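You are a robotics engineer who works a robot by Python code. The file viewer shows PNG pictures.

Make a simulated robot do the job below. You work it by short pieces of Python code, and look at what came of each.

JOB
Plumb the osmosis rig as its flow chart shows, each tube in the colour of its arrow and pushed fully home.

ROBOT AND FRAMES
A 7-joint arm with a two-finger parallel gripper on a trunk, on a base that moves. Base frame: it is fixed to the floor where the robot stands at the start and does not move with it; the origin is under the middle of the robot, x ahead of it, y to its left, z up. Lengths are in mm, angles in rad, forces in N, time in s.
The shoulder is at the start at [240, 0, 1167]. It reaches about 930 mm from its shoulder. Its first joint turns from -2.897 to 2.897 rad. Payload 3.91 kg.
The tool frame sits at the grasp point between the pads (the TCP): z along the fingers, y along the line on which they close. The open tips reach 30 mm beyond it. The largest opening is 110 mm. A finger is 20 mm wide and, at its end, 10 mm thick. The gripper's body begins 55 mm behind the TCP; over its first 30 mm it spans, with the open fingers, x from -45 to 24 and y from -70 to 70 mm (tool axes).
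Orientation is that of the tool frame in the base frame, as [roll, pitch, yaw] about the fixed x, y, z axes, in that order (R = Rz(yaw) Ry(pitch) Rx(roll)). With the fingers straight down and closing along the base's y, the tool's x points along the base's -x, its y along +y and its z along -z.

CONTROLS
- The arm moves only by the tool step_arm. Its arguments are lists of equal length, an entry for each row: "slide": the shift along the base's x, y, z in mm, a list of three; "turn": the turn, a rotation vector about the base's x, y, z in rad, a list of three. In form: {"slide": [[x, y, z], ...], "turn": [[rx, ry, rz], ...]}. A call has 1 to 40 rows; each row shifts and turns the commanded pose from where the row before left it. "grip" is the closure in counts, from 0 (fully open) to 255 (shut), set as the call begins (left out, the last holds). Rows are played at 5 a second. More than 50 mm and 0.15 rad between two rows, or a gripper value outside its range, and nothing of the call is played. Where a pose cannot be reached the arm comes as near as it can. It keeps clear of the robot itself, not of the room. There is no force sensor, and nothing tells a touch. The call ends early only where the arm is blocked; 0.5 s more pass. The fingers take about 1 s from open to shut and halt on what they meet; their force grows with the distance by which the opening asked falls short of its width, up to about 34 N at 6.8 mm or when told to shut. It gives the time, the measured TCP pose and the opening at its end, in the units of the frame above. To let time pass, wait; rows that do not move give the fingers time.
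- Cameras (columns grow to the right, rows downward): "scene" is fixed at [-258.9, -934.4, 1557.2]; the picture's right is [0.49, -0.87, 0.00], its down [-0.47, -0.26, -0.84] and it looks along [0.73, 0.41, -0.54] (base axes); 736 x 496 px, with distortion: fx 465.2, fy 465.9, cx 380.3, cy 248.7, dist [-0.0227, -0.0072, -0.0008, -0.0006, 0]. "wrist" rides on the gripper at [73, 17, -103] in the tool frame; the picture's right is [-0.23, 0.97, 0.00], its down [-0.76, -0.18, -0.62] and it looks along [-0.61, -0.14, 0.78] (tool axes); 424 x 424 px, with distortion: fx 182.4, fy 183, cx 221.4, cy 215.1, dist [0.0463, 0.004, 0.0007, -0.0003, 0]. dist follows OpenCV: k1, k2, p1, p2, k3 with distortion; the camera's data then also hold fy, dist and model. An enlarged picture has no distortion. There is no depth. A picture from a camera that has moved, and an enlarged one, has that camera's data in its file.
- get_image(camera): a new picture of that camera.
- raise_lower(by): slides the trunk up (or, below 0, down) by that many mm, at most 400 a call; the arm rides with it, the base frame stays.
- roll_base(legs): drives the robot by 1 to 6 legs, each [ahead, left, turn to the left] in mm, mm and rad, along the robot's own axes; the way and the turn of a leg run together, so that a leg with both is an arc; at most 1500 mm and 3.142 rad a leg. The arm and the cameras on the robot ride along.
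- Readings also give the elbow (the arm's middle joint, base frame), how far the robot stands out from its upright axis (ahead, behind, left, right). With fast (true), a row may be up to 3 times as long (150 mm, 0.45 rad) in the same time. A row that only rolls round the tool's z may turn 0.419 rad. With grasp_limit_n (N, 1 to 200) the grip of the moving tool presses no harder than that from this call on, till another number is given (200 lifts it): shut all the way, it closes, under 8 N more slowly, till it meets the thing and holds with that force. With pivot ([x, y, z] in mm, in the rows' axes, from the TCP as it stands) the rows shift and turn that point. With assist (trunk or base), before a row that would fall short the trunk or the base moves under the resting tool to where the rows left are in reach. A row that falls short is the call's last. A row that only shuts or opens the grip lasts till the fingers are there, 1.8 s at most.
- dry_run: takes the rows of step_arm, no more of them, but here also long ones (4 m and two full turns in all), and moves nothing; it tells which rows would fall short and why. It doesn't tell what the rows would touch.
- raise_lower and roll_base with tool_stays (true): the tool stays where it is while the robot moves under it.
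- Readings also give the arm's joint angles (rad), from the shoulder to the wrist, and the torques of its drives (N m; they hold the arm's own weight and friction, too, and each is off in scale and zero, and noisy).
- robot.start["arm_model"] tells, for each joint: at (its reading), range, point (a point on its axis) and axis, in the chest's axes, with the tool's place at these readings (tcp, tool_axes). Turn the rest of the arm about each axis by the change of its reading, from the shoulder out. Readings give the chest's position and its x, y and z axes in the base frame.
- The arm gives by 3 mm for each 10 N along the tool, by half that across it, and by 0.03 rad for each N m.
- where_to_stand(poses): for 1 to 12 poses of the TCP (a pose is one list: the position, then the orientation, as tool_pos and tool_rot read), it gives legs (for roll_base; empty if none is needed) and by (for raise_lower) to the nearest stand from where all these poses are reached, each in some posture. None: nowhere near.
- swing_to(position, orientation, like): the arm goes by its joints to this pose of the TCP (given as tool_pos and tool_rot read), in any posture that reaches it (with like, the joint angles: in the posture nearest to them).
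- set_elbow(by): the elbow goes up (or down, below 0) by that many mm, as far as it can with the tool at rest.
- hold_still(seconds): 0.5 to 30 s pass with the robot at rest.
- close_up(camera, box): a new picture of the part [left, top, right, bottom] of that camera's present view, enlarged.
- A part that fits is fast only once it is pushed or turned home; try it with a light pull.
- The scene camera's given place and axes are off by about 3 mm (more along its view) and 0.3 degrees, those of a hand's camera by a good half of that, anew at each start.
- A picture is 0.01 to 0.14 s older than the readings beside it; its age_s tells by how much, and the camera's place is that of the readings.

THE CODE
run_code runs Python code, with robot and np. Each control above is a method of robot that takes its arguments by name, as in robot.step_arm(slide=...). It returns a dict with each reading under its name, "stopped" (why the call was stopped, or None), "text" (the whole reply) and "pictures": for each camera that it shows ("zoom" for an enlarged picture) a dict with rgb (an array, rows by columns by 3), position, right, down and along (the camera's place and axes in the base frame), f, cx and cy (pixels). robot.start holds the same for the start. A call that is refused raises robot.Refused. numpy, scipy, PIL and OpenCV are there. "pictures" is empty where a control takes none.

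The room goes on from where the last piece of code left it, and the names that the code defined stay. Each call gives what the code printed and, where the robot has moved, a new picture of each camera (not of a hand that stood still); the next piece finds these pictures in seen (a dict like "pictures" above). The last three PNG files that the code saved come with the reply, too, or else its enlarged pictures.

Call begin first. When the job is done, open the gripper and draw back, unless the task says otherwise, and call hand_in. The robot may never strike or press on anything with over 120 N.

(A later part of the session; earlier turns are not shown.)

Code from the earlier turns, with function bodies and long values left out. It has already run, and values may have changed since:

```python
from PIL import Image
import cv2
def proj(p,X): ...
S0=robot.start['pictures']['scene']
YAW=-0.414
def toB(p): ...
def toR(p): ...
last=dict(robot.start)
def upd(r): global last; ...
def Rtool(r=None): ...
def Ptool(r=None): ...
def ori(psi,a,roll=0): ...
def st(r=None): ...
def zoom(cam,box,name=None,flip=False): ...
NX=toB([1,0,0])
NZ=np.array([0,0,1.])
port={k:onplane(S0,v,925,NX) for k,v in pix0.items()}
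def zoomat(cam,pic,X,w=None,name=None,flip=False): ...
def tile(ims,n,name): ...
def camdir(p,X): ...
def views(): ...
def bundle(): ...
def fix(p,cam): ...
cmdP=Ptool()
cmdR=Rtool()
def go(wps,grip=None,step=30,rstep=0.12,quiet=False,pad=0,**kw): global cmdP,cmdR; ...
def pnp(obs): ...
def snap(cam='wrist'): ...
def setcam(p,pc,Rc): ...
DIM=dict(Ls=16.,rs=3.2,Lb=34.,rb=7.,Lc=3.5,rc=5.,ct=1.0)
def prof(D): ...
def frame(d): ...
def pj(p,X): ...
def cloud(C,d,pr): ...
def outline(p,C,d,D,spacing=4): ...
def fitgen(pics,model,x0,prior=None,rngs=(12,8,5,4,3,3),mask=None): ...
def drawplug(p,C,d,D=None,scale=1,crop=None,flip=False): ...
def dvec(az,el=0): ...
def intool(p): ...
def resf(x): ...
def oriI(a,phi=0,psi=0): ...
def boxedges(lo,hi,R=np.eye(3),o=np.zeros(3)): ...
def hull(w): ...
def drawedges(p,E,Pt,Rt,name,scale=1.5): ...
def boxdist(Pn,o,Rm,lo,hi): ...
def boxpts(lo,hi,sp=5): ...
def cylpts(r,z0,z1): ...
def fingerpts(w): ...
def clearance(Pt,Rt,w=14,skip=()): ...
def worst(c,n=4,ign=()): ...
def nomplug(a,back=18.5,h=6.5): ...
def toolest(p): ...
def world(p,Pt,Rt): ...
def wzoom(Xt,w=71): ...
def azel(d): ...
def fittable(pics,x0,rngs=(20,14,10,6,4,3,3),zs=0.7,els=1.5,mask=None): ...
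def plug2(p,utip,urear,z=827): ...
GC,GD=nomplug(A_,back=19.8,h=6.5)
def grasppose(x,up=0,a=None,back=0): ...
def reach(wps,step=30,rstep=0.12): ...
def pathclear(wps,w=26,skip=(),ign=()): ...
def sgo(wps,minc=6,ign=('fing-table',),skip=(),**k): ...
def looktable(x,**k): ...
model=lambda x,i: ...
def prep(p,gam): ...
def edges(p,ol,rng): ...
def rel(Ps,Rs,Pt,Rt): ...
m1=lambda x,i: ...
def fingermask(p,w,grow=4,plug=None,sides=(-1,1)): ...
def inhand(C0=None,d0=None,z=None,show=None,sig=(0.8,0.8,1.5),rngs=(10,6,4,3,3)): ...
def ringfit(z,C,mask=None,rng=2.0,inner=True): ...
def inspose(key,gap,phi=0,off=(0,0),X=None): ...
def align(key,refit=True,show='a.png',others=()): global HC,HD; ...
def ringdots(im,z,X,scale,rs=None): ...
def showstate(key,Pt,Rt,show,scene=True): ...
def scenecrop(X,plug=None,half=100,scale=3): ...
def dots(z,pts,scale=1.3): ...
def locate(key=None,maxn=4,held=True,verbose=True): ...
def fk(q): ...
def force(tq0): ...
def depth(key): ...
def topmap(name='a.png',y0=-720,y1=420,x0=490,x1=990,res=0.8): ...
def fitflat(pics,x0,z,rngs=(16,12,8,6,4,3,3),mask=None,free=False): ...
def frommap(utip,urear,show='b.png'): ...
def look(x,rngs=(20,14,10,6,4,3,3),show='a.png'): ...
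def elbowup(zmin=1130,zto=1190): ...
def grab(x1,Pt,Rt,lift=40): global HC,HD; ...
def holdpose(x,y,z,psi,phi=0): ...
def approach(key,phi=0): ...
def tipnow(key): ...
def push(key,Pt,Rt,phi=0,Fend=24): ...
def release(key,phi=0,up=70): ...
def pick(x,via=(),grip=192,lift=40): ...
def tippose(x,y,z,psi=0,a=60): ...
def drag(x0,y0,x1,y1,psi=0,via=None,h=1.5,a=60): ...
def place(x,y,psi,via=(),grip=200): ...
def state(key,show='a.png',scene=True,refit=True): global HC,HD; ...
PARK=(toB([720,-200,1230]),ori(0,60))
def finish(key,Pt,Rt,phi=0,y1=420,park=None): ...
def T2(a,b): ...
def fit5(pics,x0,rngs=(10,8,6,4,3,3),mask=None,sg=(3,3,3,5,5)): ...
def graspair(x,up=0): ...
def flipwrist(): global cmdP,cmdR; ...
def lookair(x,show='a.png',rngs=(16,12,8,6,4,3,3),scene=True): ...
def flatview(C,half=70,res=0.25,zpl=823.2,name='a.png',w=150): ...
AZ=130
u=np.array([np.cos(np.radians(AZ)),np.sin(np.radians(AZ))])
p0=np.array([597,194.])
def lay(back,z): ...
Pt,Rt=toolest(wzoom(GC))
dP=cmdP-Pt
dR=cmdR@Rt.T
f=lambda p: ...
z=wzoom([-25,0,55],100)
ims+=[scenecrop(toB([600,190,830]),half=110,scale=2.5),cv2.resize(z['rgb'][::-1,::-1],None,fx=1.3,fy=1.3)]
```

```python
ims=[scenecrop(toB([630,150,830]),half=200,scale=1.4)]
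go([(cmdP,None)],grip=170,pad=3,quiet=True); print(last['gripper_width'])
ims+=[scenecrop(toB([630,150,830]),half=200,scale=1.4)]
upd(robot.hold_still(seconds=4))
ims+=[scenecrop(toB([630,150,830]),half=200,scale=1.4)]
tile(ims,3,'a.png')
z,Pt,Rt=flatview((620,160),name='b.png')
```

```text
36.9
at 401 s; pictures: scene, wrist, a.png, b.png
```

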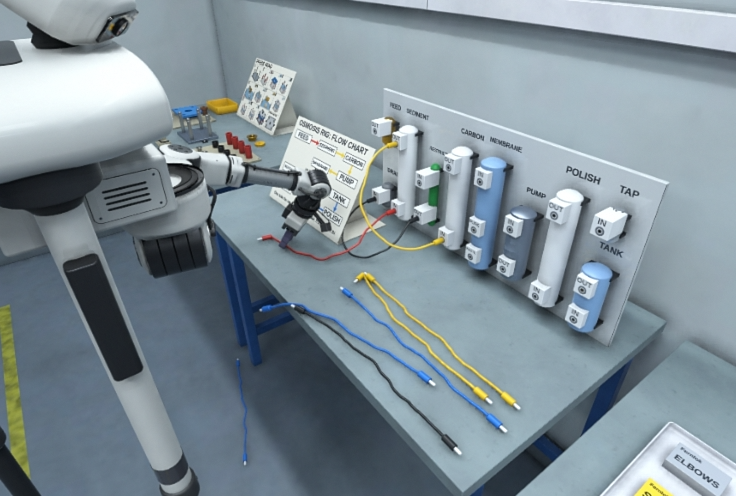

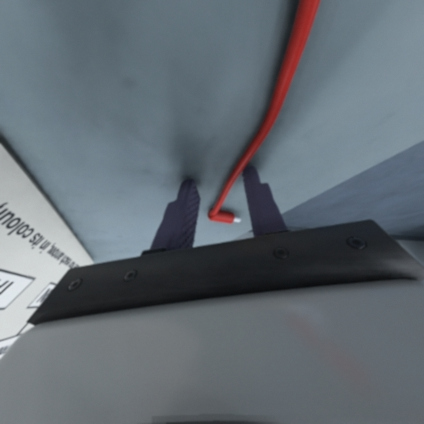

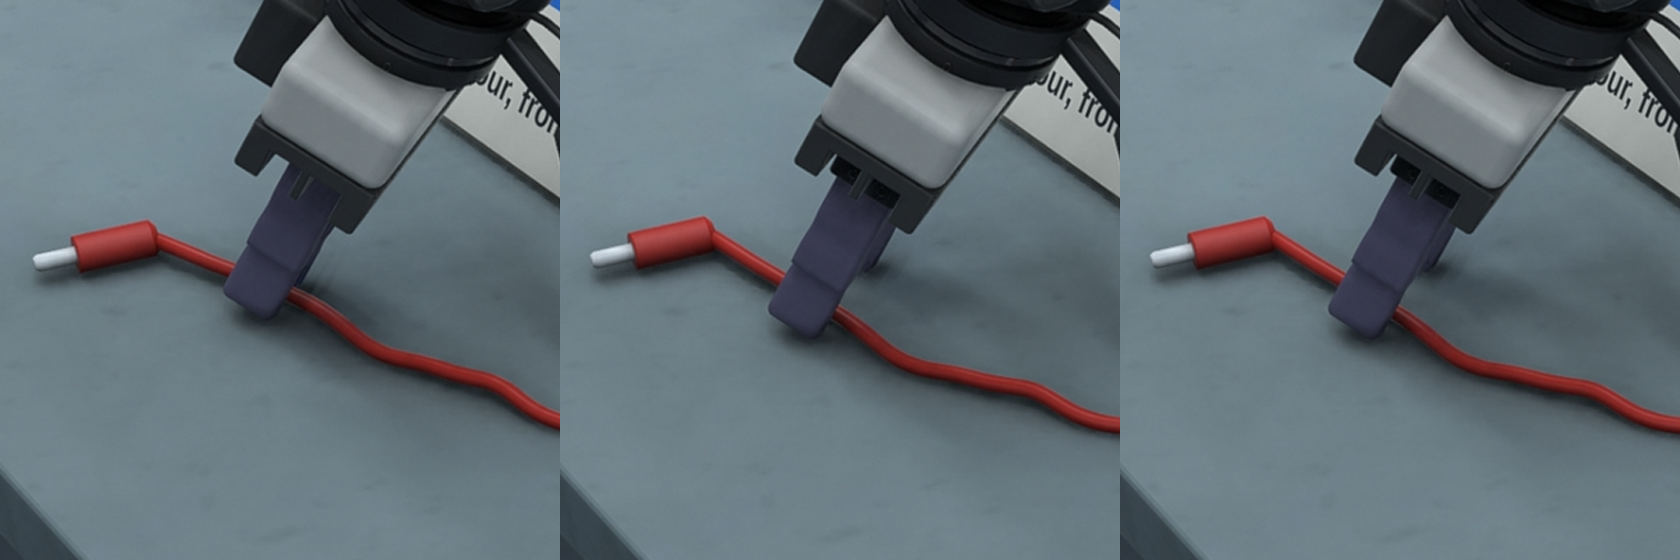

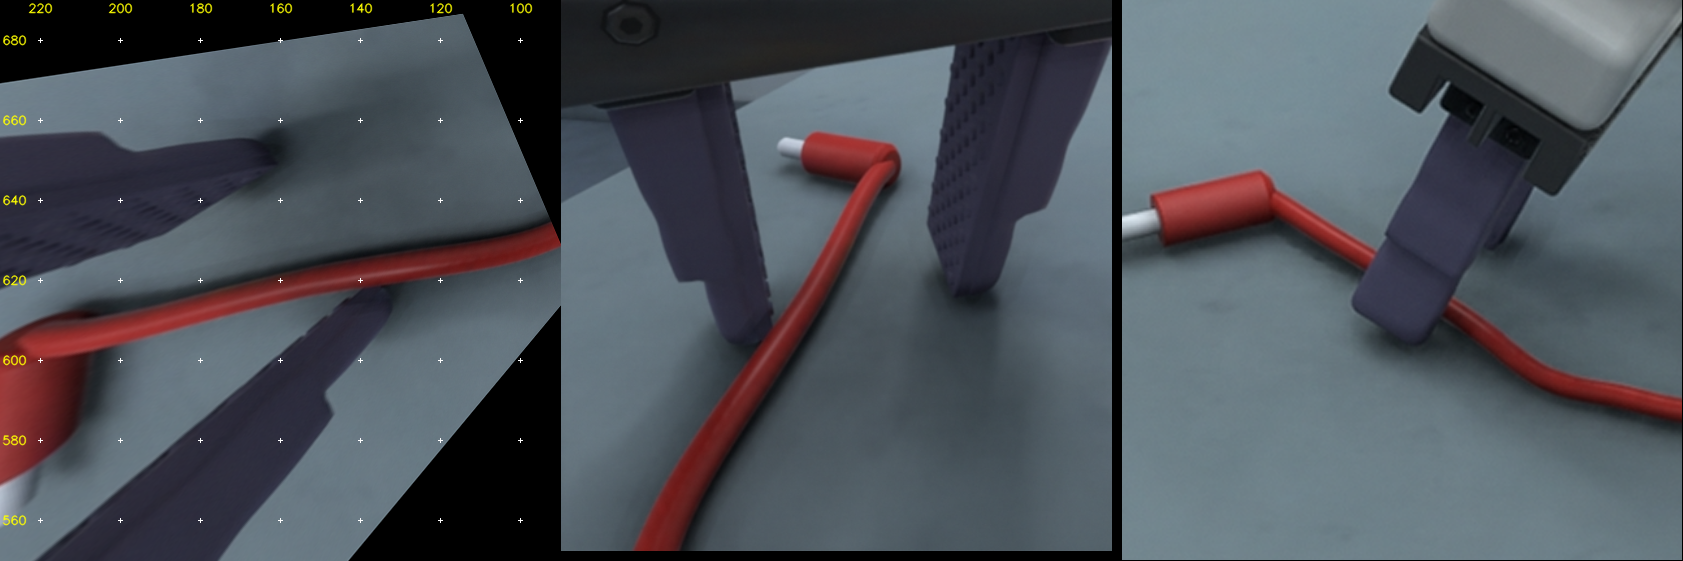

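```python
ims=[]
for g in (140,110,70):
    go([(cmdP,None)],grip=g,pad=5,quiet=True); print(last['gripper_width'])
    ims+=[scenecrop(toB([620,160,830]),half=200,scale=1.4)]
tile(ims,3,'a.png')
z,Pt,Rt=flatview((600,170),name='b.png')
```

```text
50.0
63.0
80.0
at 406 s; pictures: scene, wrist, a.png, b.png
```

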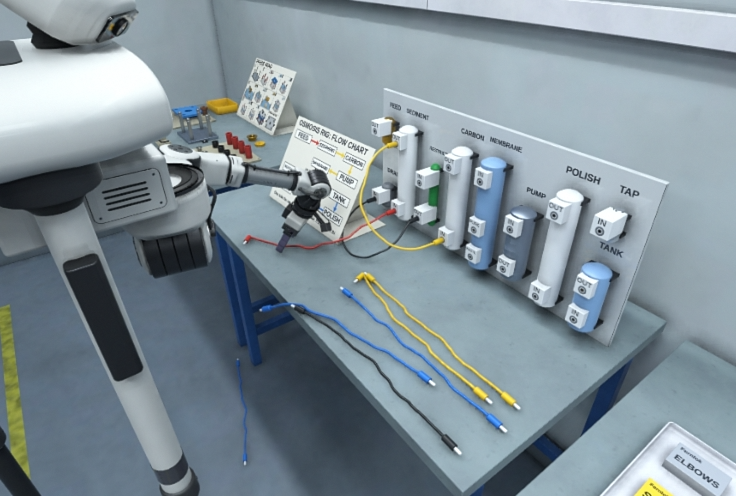

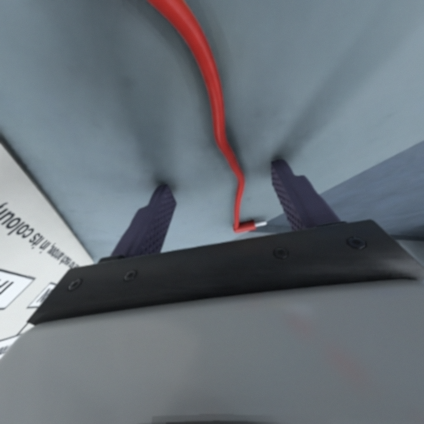

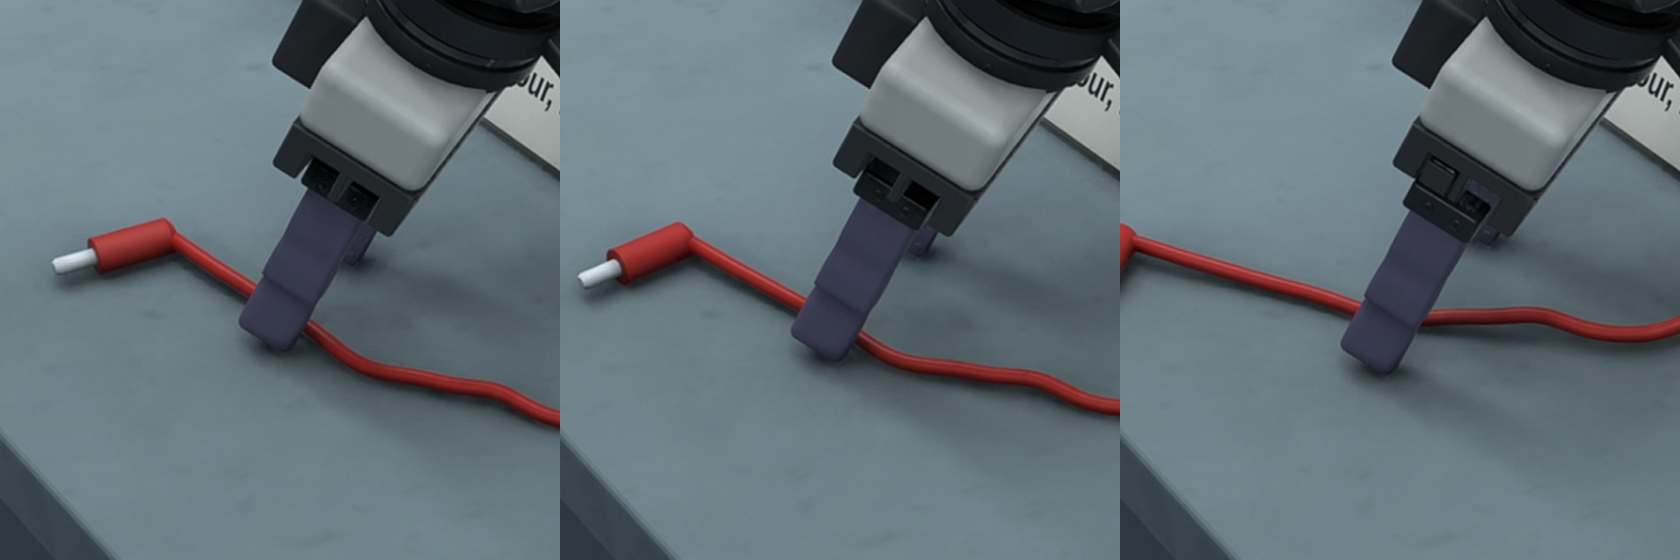

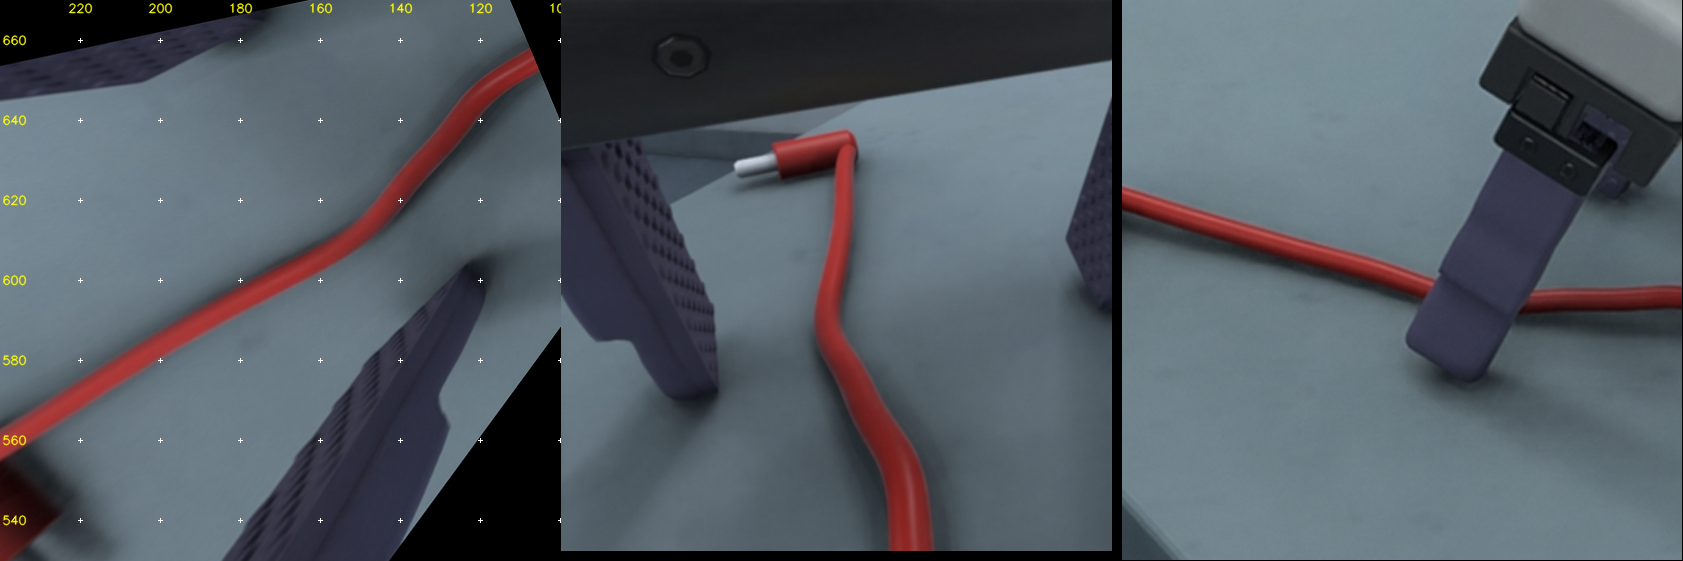

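```python
go([(cmdP+NZ*30,None),(cmdP+NZ*150,None)],step=15)
sgo([(toB([620,-100,1150]),ori(50,65)),(toB([620,-420,1170]),ori(0,60))],step=40,grip=197,grasp_limit_n=200)
elbowup(1250,1290); flipwrist()
sgo([PARK],step=40)
topmap('a.png',x0=420)
```

```text
t=408.6 tcp(rig) [ 636.83  146.34 1001.3 ] psi 129.57 a 59.98 w 80.0 q [-1.42  1.77  1.74  1.62 -1.42 -1.8  -2.42] elb [ 345.5    95.67 1234.4 ]
   dev [ 1.01 -1.4   0.18] rot mrad [ 0.34  3.88 -5.28]
clear [('fing-strut', 134.9), ('fing-chart', 137.2), ('body-chart', 137.6), ('body-strut', 138.8)]
t=413.2 tcp(rig) [ 620.43 -419.89 1171.5 ] psi -0.16 a 59.69 w 24.4 q [-0.72  1.96  1.14  2.3  -1.61 -1.66 -1.65] elb [ 527.4   -60.01 1315.5 ]
   dev [0.43 0.11 1.5 ] rot mrad [ 1.37 -5.4  -2.79]
[-0.72  1.96  1.14  2.3   1.53  1.66  1.5 ]
t=419.1 tcp(rig) [ 621.36 -421.01 1170.  ] psi 0.15 a 60.03 w 24.4 q [-0.73  1.97  1.15  2.3   1.52  1.63  1.49] elb [ 522.72  -60.32 1320.3 ]
clear [('fing-rig', 197.3), ('body-rig', 234.6), ('fing-plugs', 252.2), ('wrist-rig', 271.2)]
t=420.9 tcp(rig) [ 721.09 -198.06 1230.  ] psi -0.02 a 60.15 w 24.4 q [-1.19  1.77  1.    2.04  1.54  1.65  2.24] elb [ 413.71   60.76 1256.7 ]
   dev [1.09 1.94 0.  ] rot mrad [-3.12  2.6  -0.38]
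at 421 s; pictures: scene, wrist, a.png
```

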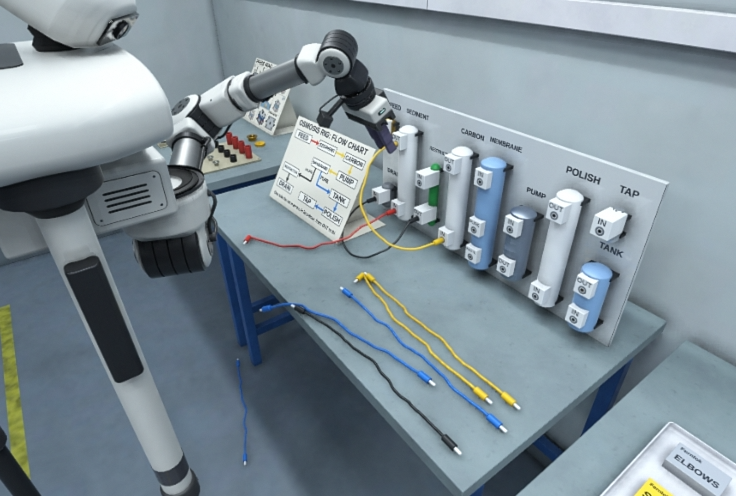

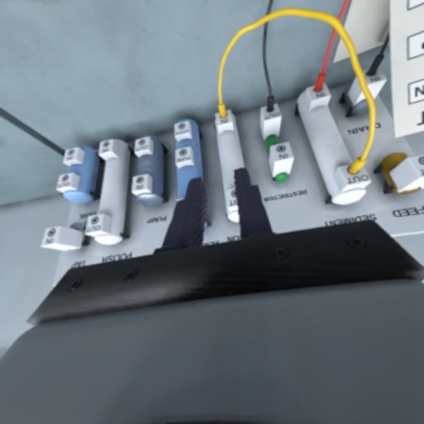

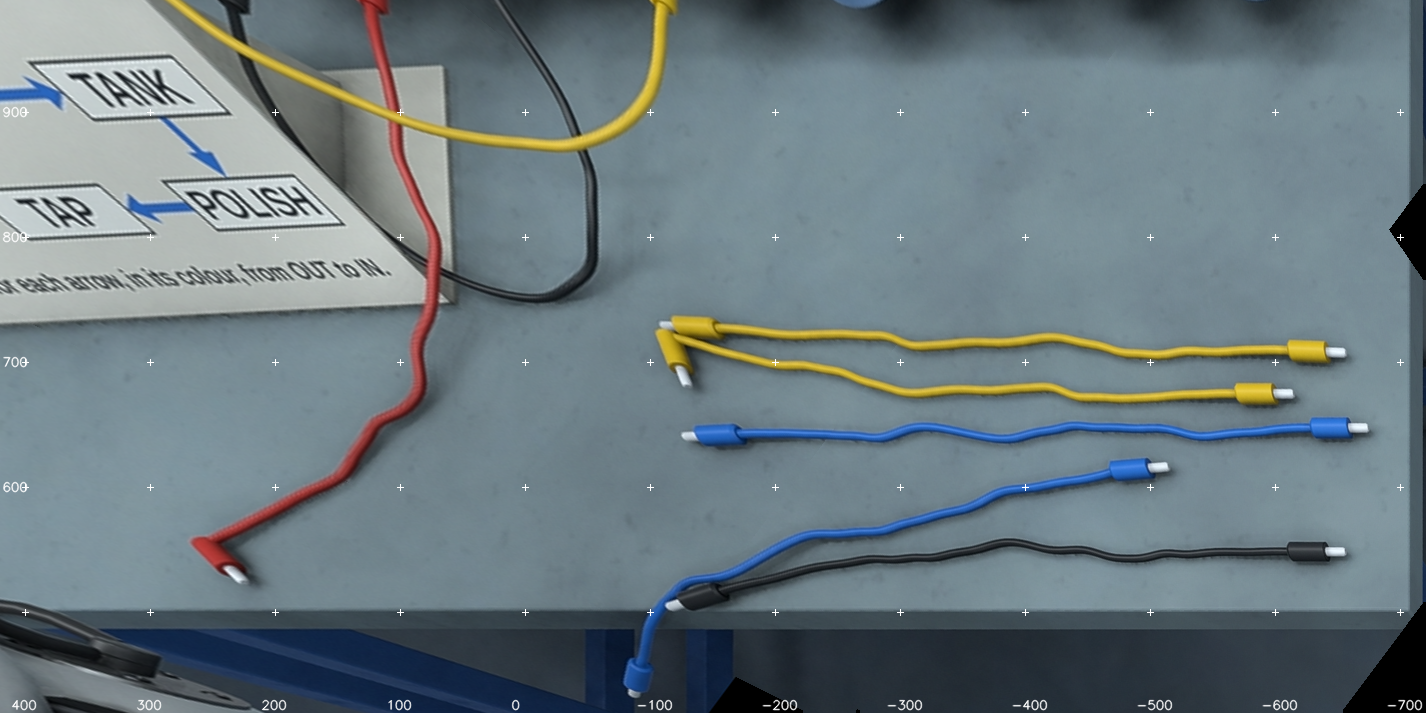

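```python
x=frommap((246,582),(202,541))
x[3]%=360
sgo([(toB([640,0,1150]),ori(90,60)),(toB([560,200,1020]),ori(170,60)),grasppose(x,120,back=10),grasppose(x,25,back=0)],grip=200,pad=1); elbowup()
x1,Pt,Rt=look(x)
HC,HD=GC.copy(),GD.copy()
print(reach([holdpose(560,240,900,200),holdpose(600,240,980,140),holdpose(700,220,1080,80),holdpose(800,150,1140,30,15),inspose('FEED_OUT',22,30),inspose('FEED_OUT',-20,30)]))
```

```text
scene plug [ 537.13  234.85  827.   -135.98    0.  ] [(34, 0.47)] init [ 534.61  232.07  827.   -132.98    0.  ]
clear [('cam-table', 91.4), ('body-table', 92.1), ('cam-chart', 96.4), ('cam-strut', 112.7)]
t=429.0 tcp(rig) [555.68 251.48 877.7 ] psi -135.95 a 59.86 w 24.4 q [-1.34  1.59  2.05  0.77  1.13  1.78 -0.13] elb [ 368.9    90.66 1152.8 ]
   dev [-0.25 -1.53  1.22] rot mrad [-2.66  0.77  0.56]
plug [533.61 231.03 826.3  225.05   0.  ] [(96, 0.29)] free [534.42 231.64 827.03 224.84  -0.59] [(97, 0.18)]
True
at 429 s; pictures: scene, wrist, b.png, a.png
```

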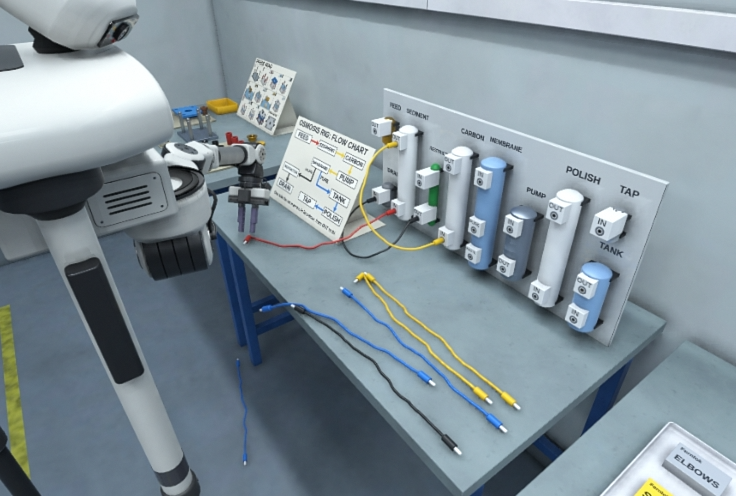

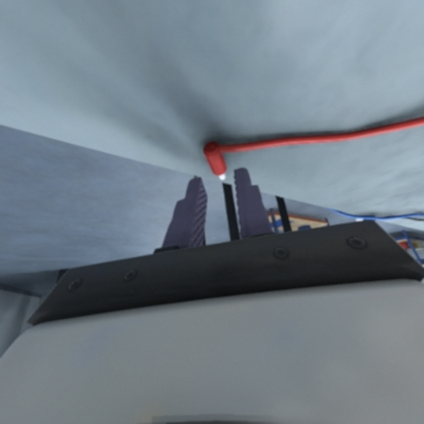

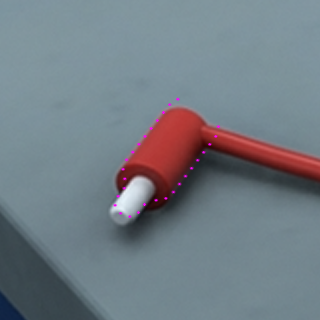

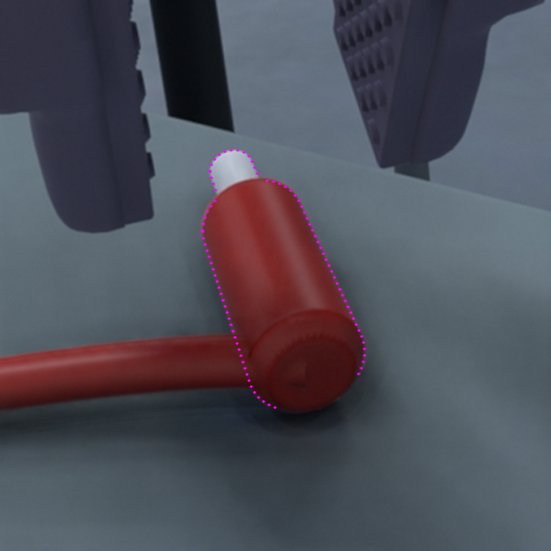

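```python
dP=cmdP-Pt; dR=cmdR@Rt.T; f=lambda p:(p[0]+dP,dR@p[1])
rear=x1[:3]-28*toR(dvec(x1[3]))
def about(az): return np.r_[rear+28*toR(dvec(az)),az,0]
go([f(grasppose(x1,22,back=-9)),f(grasppose(x1,0.7,back=-9))],step=5,pad=1,quiet=True)
go([(cmdP,None)],grip=219,pad=2,quiet=True); print(last['gripper_width'])
go([f(grasppose(about(a_),0.7,back=-9)) for a_ in np.linspace(x1[3],190,8)[1:]]+[f(grasppose(about(190),0.7,back=0))],step=3,pad=2)
x2,Pt,Rt=look(about(191),rngs=(16,10,6,4,3,3))
print(Rt.T@(toB(x2[:3])-Pt)-GC)
```

```text
15.4
t=434.6 tcp(rig) [551.89 251.89 851.9 ] psi -170.10 a 60.09 w 15.3 q [-1.35  1.62  2.12  0.99  1.34  1.65  0.26] elb [ 368.9    94.37 1158.2 ]
   dev [-0.04 -0.33  1.78] rot mrad [-2.52  0.28 -0.9 ]
plug [523.23 246.5  826.3  189.49   0.  ] [(30, 0.34)] free [525.03 246.52 827.26 188.77  -1.22] [(30, 0.08)]
[-2.49  0.28  1.69]
at 435 s; pictures: scene, wrist, a.png
```

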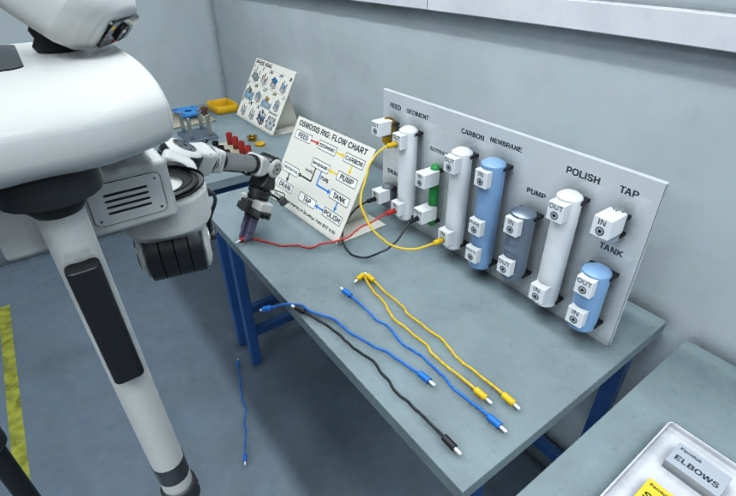

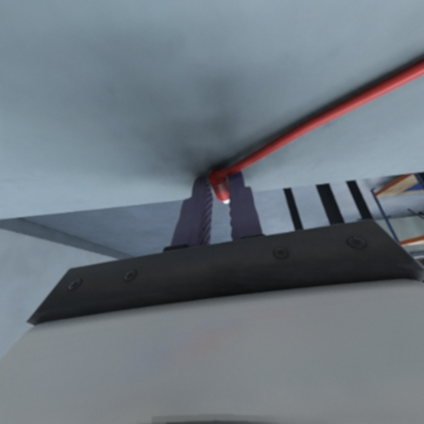

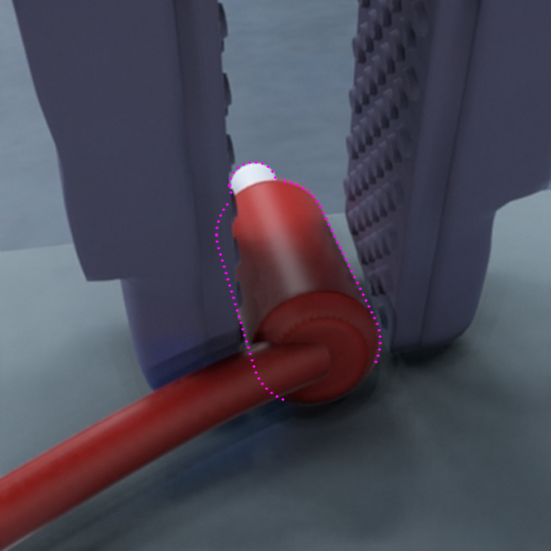

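```python
go([(cmdP+dvec(190)*1.2-NZ*0.7,None)],pad=1,quiet=True)
go([(cmdP,None)],grip=255,pad=2,quiet=True); print(last['gripper_width'])
go([(cmdP+toB([4,-3,30]),None),(cmdP+toB([20,-8,80]),None)],step=8,pad=2)
HC,HD,im=inhand(sig=(1.5,1.0,2)); tile([im,scenecrop(Ptool()+Rtool()@HC,half=150,scale=2)],2,'a.png')
```

```text
12.6
t=439.0 tcp(rig) [571.17 241.58 928.2 ] psi -169.99 a 60.38 w 12.6 q [-1.35  1.74  2.06  1.05  1.28  1.75  0.23] elb [ 365.45   90.78 1210.6 ]
   dev [ 0.42 -2.43 -1.22] rot mrad [ 0.06 -4.35  1.1 ]
inhand along,up,pitch,y,yaw [0.84 1.48 0.63 0.62 0.38] [(39, 0.3)]
at 439 s; pictures: scene, wrist, a.png
```

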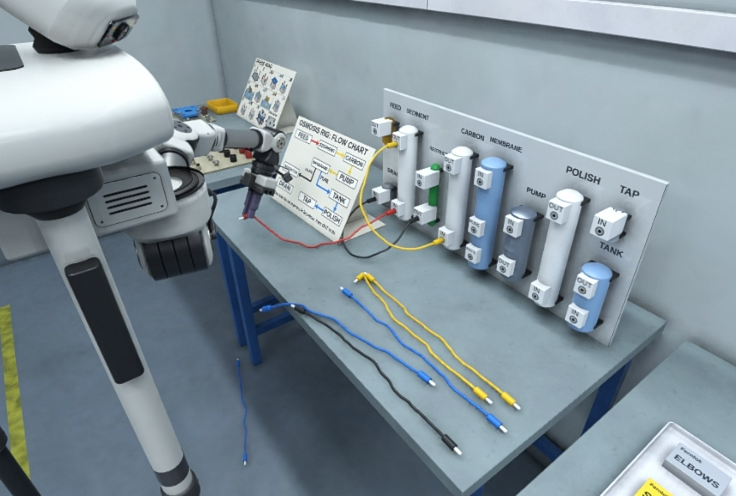

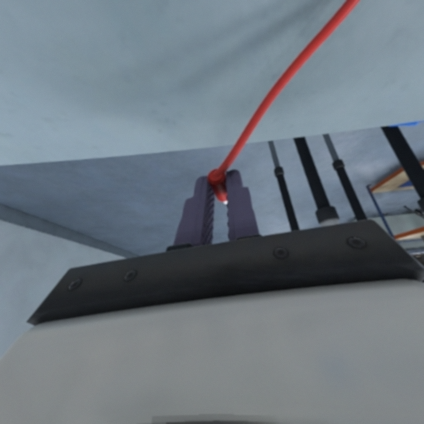

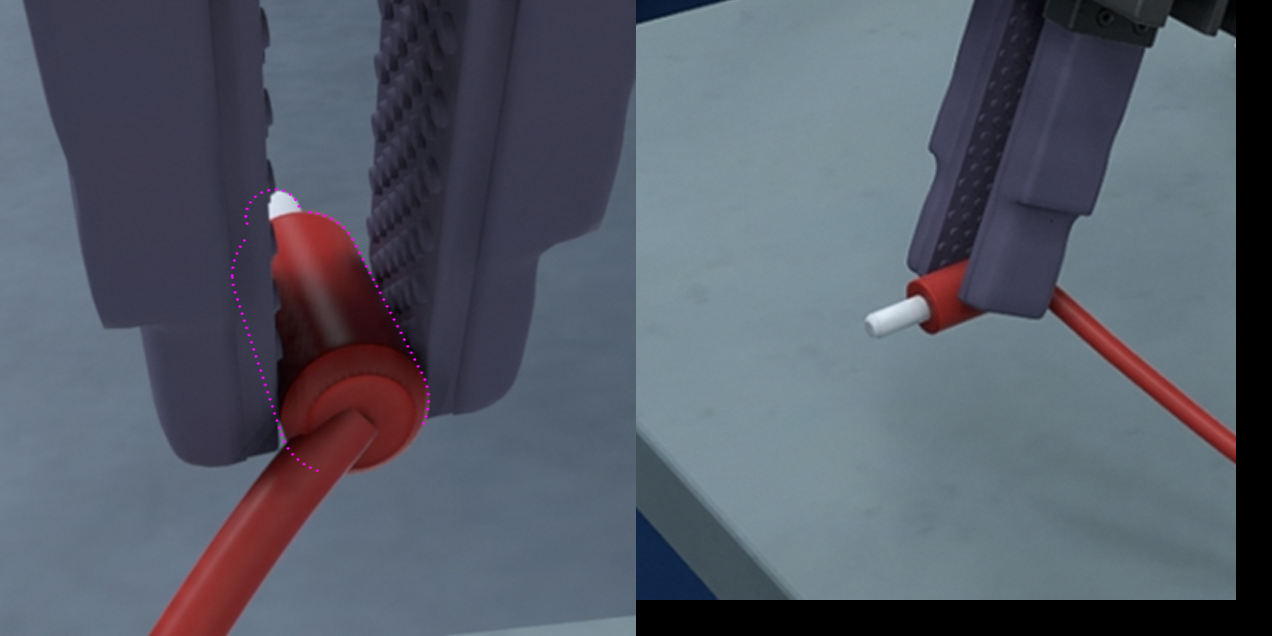

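```python
zw_=wzoom(GC-8*GD,80); Pt,Rt=toolest(zw_); zw_=world(zw_,Pt,Rt); zs_=fix(zoomat('scene',S0,Pt+Rt@HC),'scene')
UP=np.cross(GD,[0,1.,0]); UP*=np.sign(-UP[2])
def hm(x,i):
    C=GC+x[0]*GD+x[1]*UP+np.array([0,x[3],0]); d=GD*np.cos(np.radians(x[2]))+UP*np.sin(np.radians(x[2]))+np.array([0,np.radians(x[4]),0])
    return Pt+Rt@C+(x[5:8] if i else 0),Rt@d,DIM
mw=fingermask(zw_,last['gripper_width'],3,sides=(1,))
def msk(i,p,ol):
    if i==0: return (mw[ol[:,5].astype(int),ol[:,4].astype(int)]==0)&(ol[:,4]<proj(zw_,Pt+Rt@(GC-28*GD))[0]+15)|(ol[:,5]>proj(zw_,Pt+Rt@(GC-10*GD))[1])&(mw[ol[:,5].astype(int),ol[:,4].astype(int)]==0)
    return ol[:,4]<proj(zs_,Pt+Rt@(GC+2*GD))[0]+4
x,info=fitgen([zw_,zs_],hm,[3,0.3,0,0.3,0,0,0,0],prior=lambda x:np.repeat((x-[2,0.3,0,0.3,0.2,0,0,0])/[3,1,2,.3,.5,.7,.7,.7],3)*.5,rngs=(8,6,4,3,3),mask=msk); print(x,info)
tile([drawplug(zw_,*hm(x,0),scale=1.5,flip=True),drawplug(zs_,*hm(x,1),scale=3,crop=300)],2,'b.png')
C,d,_=hm(x,0); RC0=Rt.T@(C-Pt); RD0=Rt.T@d/np.linalg.norm(d); HC,HD=RC0.copy(),RD0.copy()
sgo([holdpose(590,220,980,140),holdpose(690,200,1080,80),holdpose(800,150,1140,30,15),inspose('FEED_OUT',22,30)],step=20,rstep=0.1,pad=1)
Pt,Rt=state('FEED_OUT',refit=False,scene=2)
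```

```text
[ 3.11  0.41  1.56  0.3   0.75 -0.13  0.14  0.01] [(38, 0.27), (21, 0.32)]
clear [('fing-chart', 30.3), ('fing-rig', 42.1), ('body-plugs', 57.6), ('fing-plugs', 63.2)]
t=446.6 tcp(rig) [ 864.6   100.28 1141.2 ] psi -0.87 a 49.76 w 12.6 q [-1.22  1.87  1.57  1.45  1.87  1.23  2.96] elb [ 409.21   58.56 1271.4 ]
   dev [ 0.51 -0.5   0.23] rot mrad [ 2.34 -0.76 -0.55]
  own ring rejected None
  locate  shift [0. 0. 0.]
  tip - port [-21.28  -0.76   0.11] az,el [-0.06  0.08] w 12.6
at 447 s; pictures: scene, wrist, b.png, a.png
```

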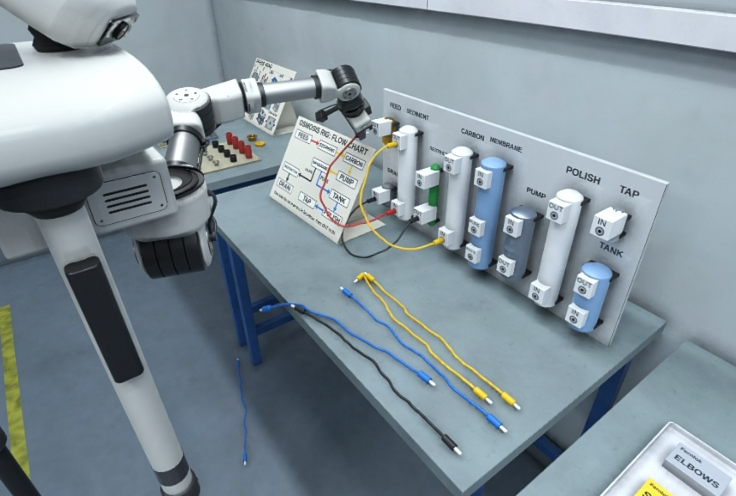

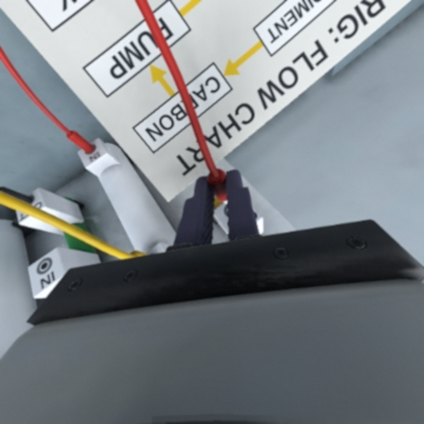

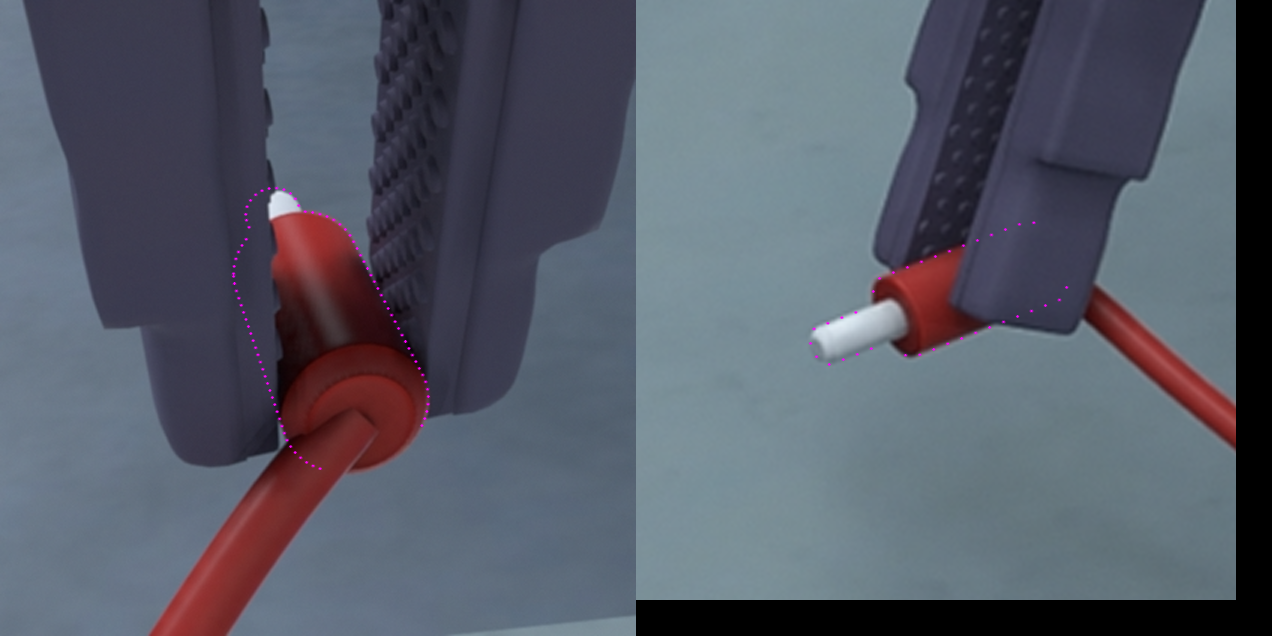

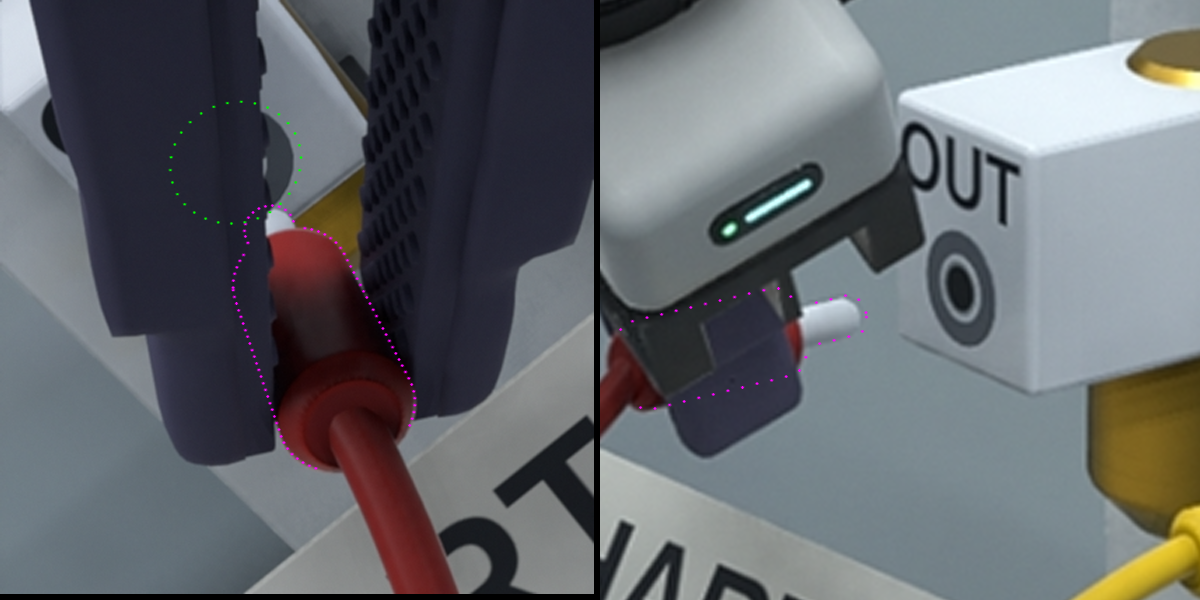

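```python
H0=None
def state(key,show='a.png',scene=True,refit=True):
    global HC,HD
    if refit: HC,HD,_=inhand(*(H0 or (None,None)),sig=(0.7,0.6,1.2))
    Pt,Rt=locate(key); tip=Pt+Rt@(HC+HD*DIM['Ls'])
    print('  tip - port',toR(tip-port[key]),'az,el',np.round(azel(Rt@HD),2),'w',last['gripper_width'])
    if show: showstate(key,Pt,Rt,show,scene)
    return Pt,Rt
H0=(RC0,RD0)
sgo([rel(*inspose('FEED_OUT',14,40),Pt,Rt)],step=10,rstep=0.06,pad=1)
Pt,Rt=approach('FEED_OUT',40); print(last['joint angles'],reach([(cmdP+NX*30,None)],step=5))
```

```text
clear [('fing-chart', 25.1), ('fing-rig', 34.8), ('body-plugs', 39.9), ('fing-plugs', 55.7)]
t=447.9 tcp(rig) [ 871.43   96.18 1139.6 ] psi -0.89 a 42.67 w 12.6 q [-1.19  1.91  1.65  1.49  2.02  1.23  2.89] elb [ 417.7   48.2 1286.4]
   dev [ 0.02 -1.81  1.12] rot mrad [ 1.86 -1.49 -0.04]
inhand along,up,pitch,y,yaw [-0.12 -0.35 -0.43 -0.03  0.08] [(41, 0.25)]
  own ring rejected None
  locate  shift [0. 0. 0.]
  tip - port [-15.1   -0.67   0.05] az,el [ 0.42 -0.33] w 12.6
inhand along,up,pitch,y,yaw [-0.24  0.05  0.26  0.12  0.33] [(41, 0.25)]
  locate FEED_OUT(39: 0.4 1.0) shift [-0.22 -0.35 -0.72]
  tip - port [-2.92  0.22 -0.89] az,el [0.16 0.34] w 12.6
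[-1.15, 1.902, 1.662, 1.44, 2.016, 1.223, 2.909] True
at 449 s; pictures: scene, wrist, a.png
```

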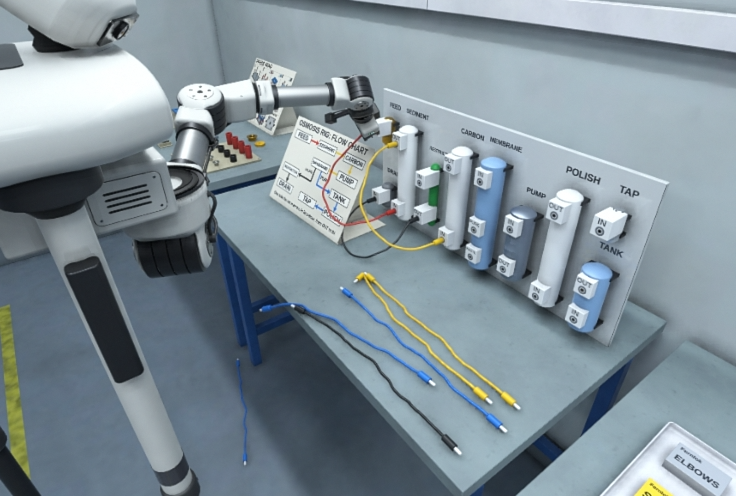

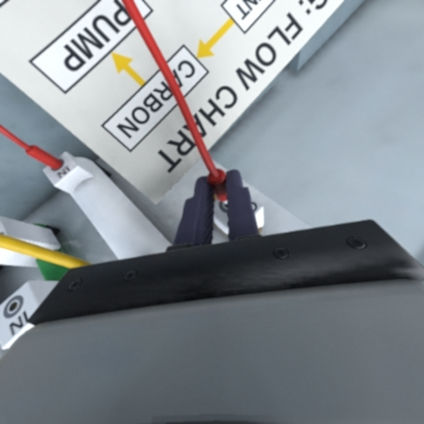

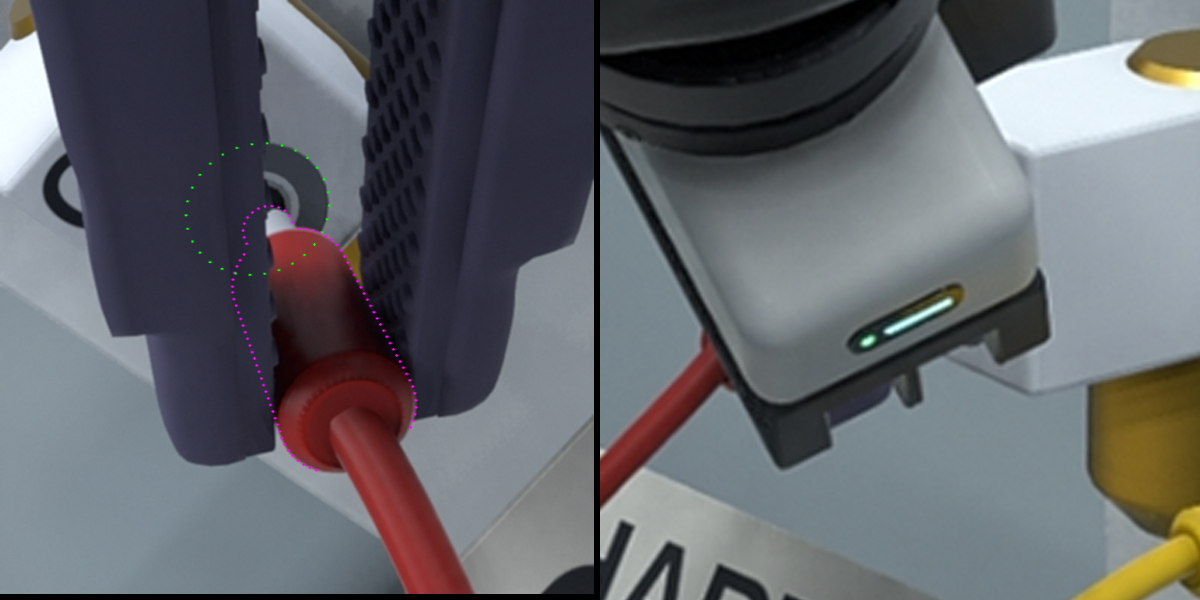

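```python
ok=push('FEED_OUT',Pt,Rt,40); print(ok)
if ok: release('FEED_OUT',25); H0=None
```

```text
in [4.5  0.17 0.27] F [ 2.13 -0.49 -0.34]
 in [10.11  0.61  0.78] F [ 6.77  1.32 -0.51] w 12.6
 in [11.78  0.47  0.53] F [11.85  1.05  0.22] w 12.6
 in [16.14  1.17  0.62] F [11.72  1.77  0.56] w 12.5
 in [16.5   1.19  0.55] F [13.63  2.88  1.49] w 12.5
 in [15.89  1.16  0.44] F [18.39  3.05  0.6 ] w 12.5
 in [16.52  0.5   0.32] F [21.56  4.09  1.28] w 12.5
 in [15.86  1.12  0.22] F [25.22  5.13  1.95] w 12.5
 pull [15.79  1.29  0.82] F [ 1.15 -0.65 -0.91]
 pull [15.69  0.64  0.89] F [-4.3  -2.18 -1.38]
 rest F [-3.14 -2.2  -0.35]
True
clear [('fing-chart', 18.3), ('body-rig', 26.8), ('body-plugs', 28.3), ('fing-plugs', 45.8)]
t=461.0 tcp(rig) [ 857.37   66.52 1203.7 ] psi -1.19 a 42.54 w 26.1 q [-1.21  2.    1.56  1.54  1.93  1.32  2.91] elb [ 405.29   46.35 1319.  ]
   dev [ 0.22 -2.75  0.95] rot mrad [ 0.21 -5.82  1.39]
at 461 s; pictures: scene, wrist, a.png
```

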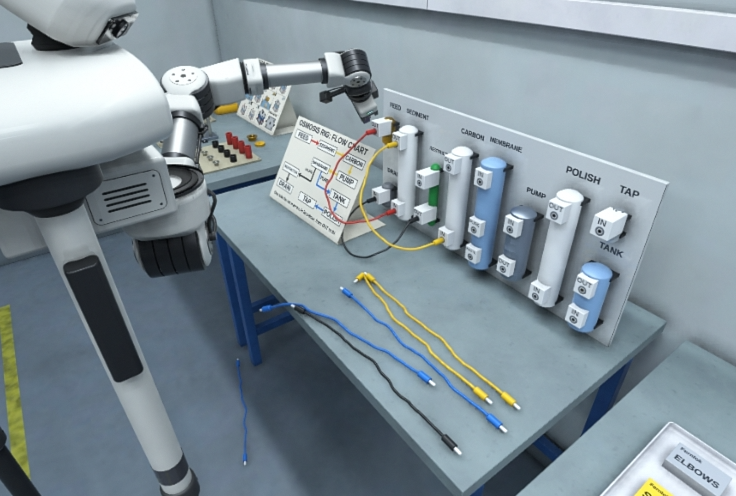

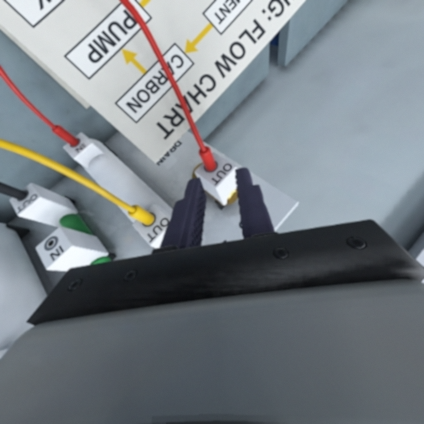

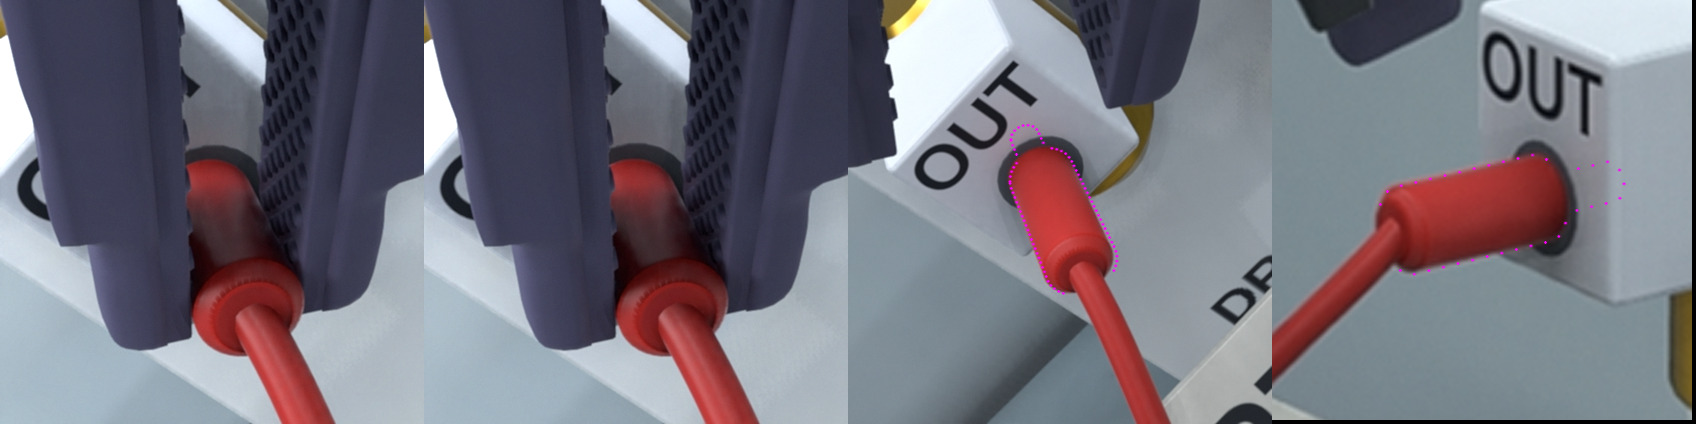

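```python
sgo([(toB([760,0,1260]),ori(20,55)),(toB([650,-60,1200]),ori(80,60)),(toB([600,-60,1080]),ori(160,70))],step=35,grip=197)
def resync():
    global cmdP,cmdR
    cmdP=Ptool();cmdR=Rtool(); st(); print('base',toR(list(last['robot x, y, heading'][:2])+[0]),last['robot x, y, heading'][2]-YAW,'chest',toR(last['chest position']))
r=upd(robot.roll_base(legs=[[-130,0,0]])); resync()
sgo([(toB([500,0,1020]),ori(200,75)),(toB([480,-10,930]),ori(265,70))],step=35,pad=1,grip=60)
Xc=toB([478,-85,805])
z=wzoom(Rtool().T@(Xc-Ptool()),110); Pt,Rt=toolest(z); zA=world(z,Pt,Rt)
Image.fromarray(cv2.resize(zA['rgb'],None,fx=2,fy=2,interpolation=cv2.INTER_CUBIC)).save('a.png')
z1=fix(zoom('scene',[225,265,348,348],'b.png'),'scene')
```

```text
clear [('fing-plugs', 57.8), ('fing-rig', 59.5), ('body-rig', 84.5), ('fing-chart', 86.6)]
t=467.0 tcp(rig) [ 598.58  -61.18 1079.2 ] psi 160.22 a 69.89 w 25.6 q [-1.42  1.94  1.52  1.99  1.15  1.81 -0.22] elb [ 341.97   75.87 1299.9 ]
   dev [-1.42 -1.18 -0.8 ] rot mrad [3.83 0.67 3.83]
t=468.6 tcp(rig) [ 467.04  -60.86 1078.6 ] psi 160.10 a 69.89 w 25.6 q [-1.42  1.94  1.52  1.99  1.15  1.81 -0.21] elb [ 210.51   74.26 1300.3 ]
base [-113.35 -250.89    0.  ] 0.0010000000000000009 chest [  26.71 -251.94 1168.8 ]
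clear [('body-table', 153.5), ('cam-table', 165.0), ('wrist-table', 186.8), ('cam-chart', 242.5)]
t=472.2 tcp(rig) [479.24 -10.07 929.  ] psi -94.88 a 69.95 w 84.1 q [-1.61  1.78  1.84  1.9   1.09  1.22 -1.59] elb [ 143.22  104.11 1234.1 ]
   dev [-0.76 -0.07 -1.  ] rot mrad [-1.06 -1.41  2.02]
at 472 s; pictures: scene, wrist, a.png, b.png
```

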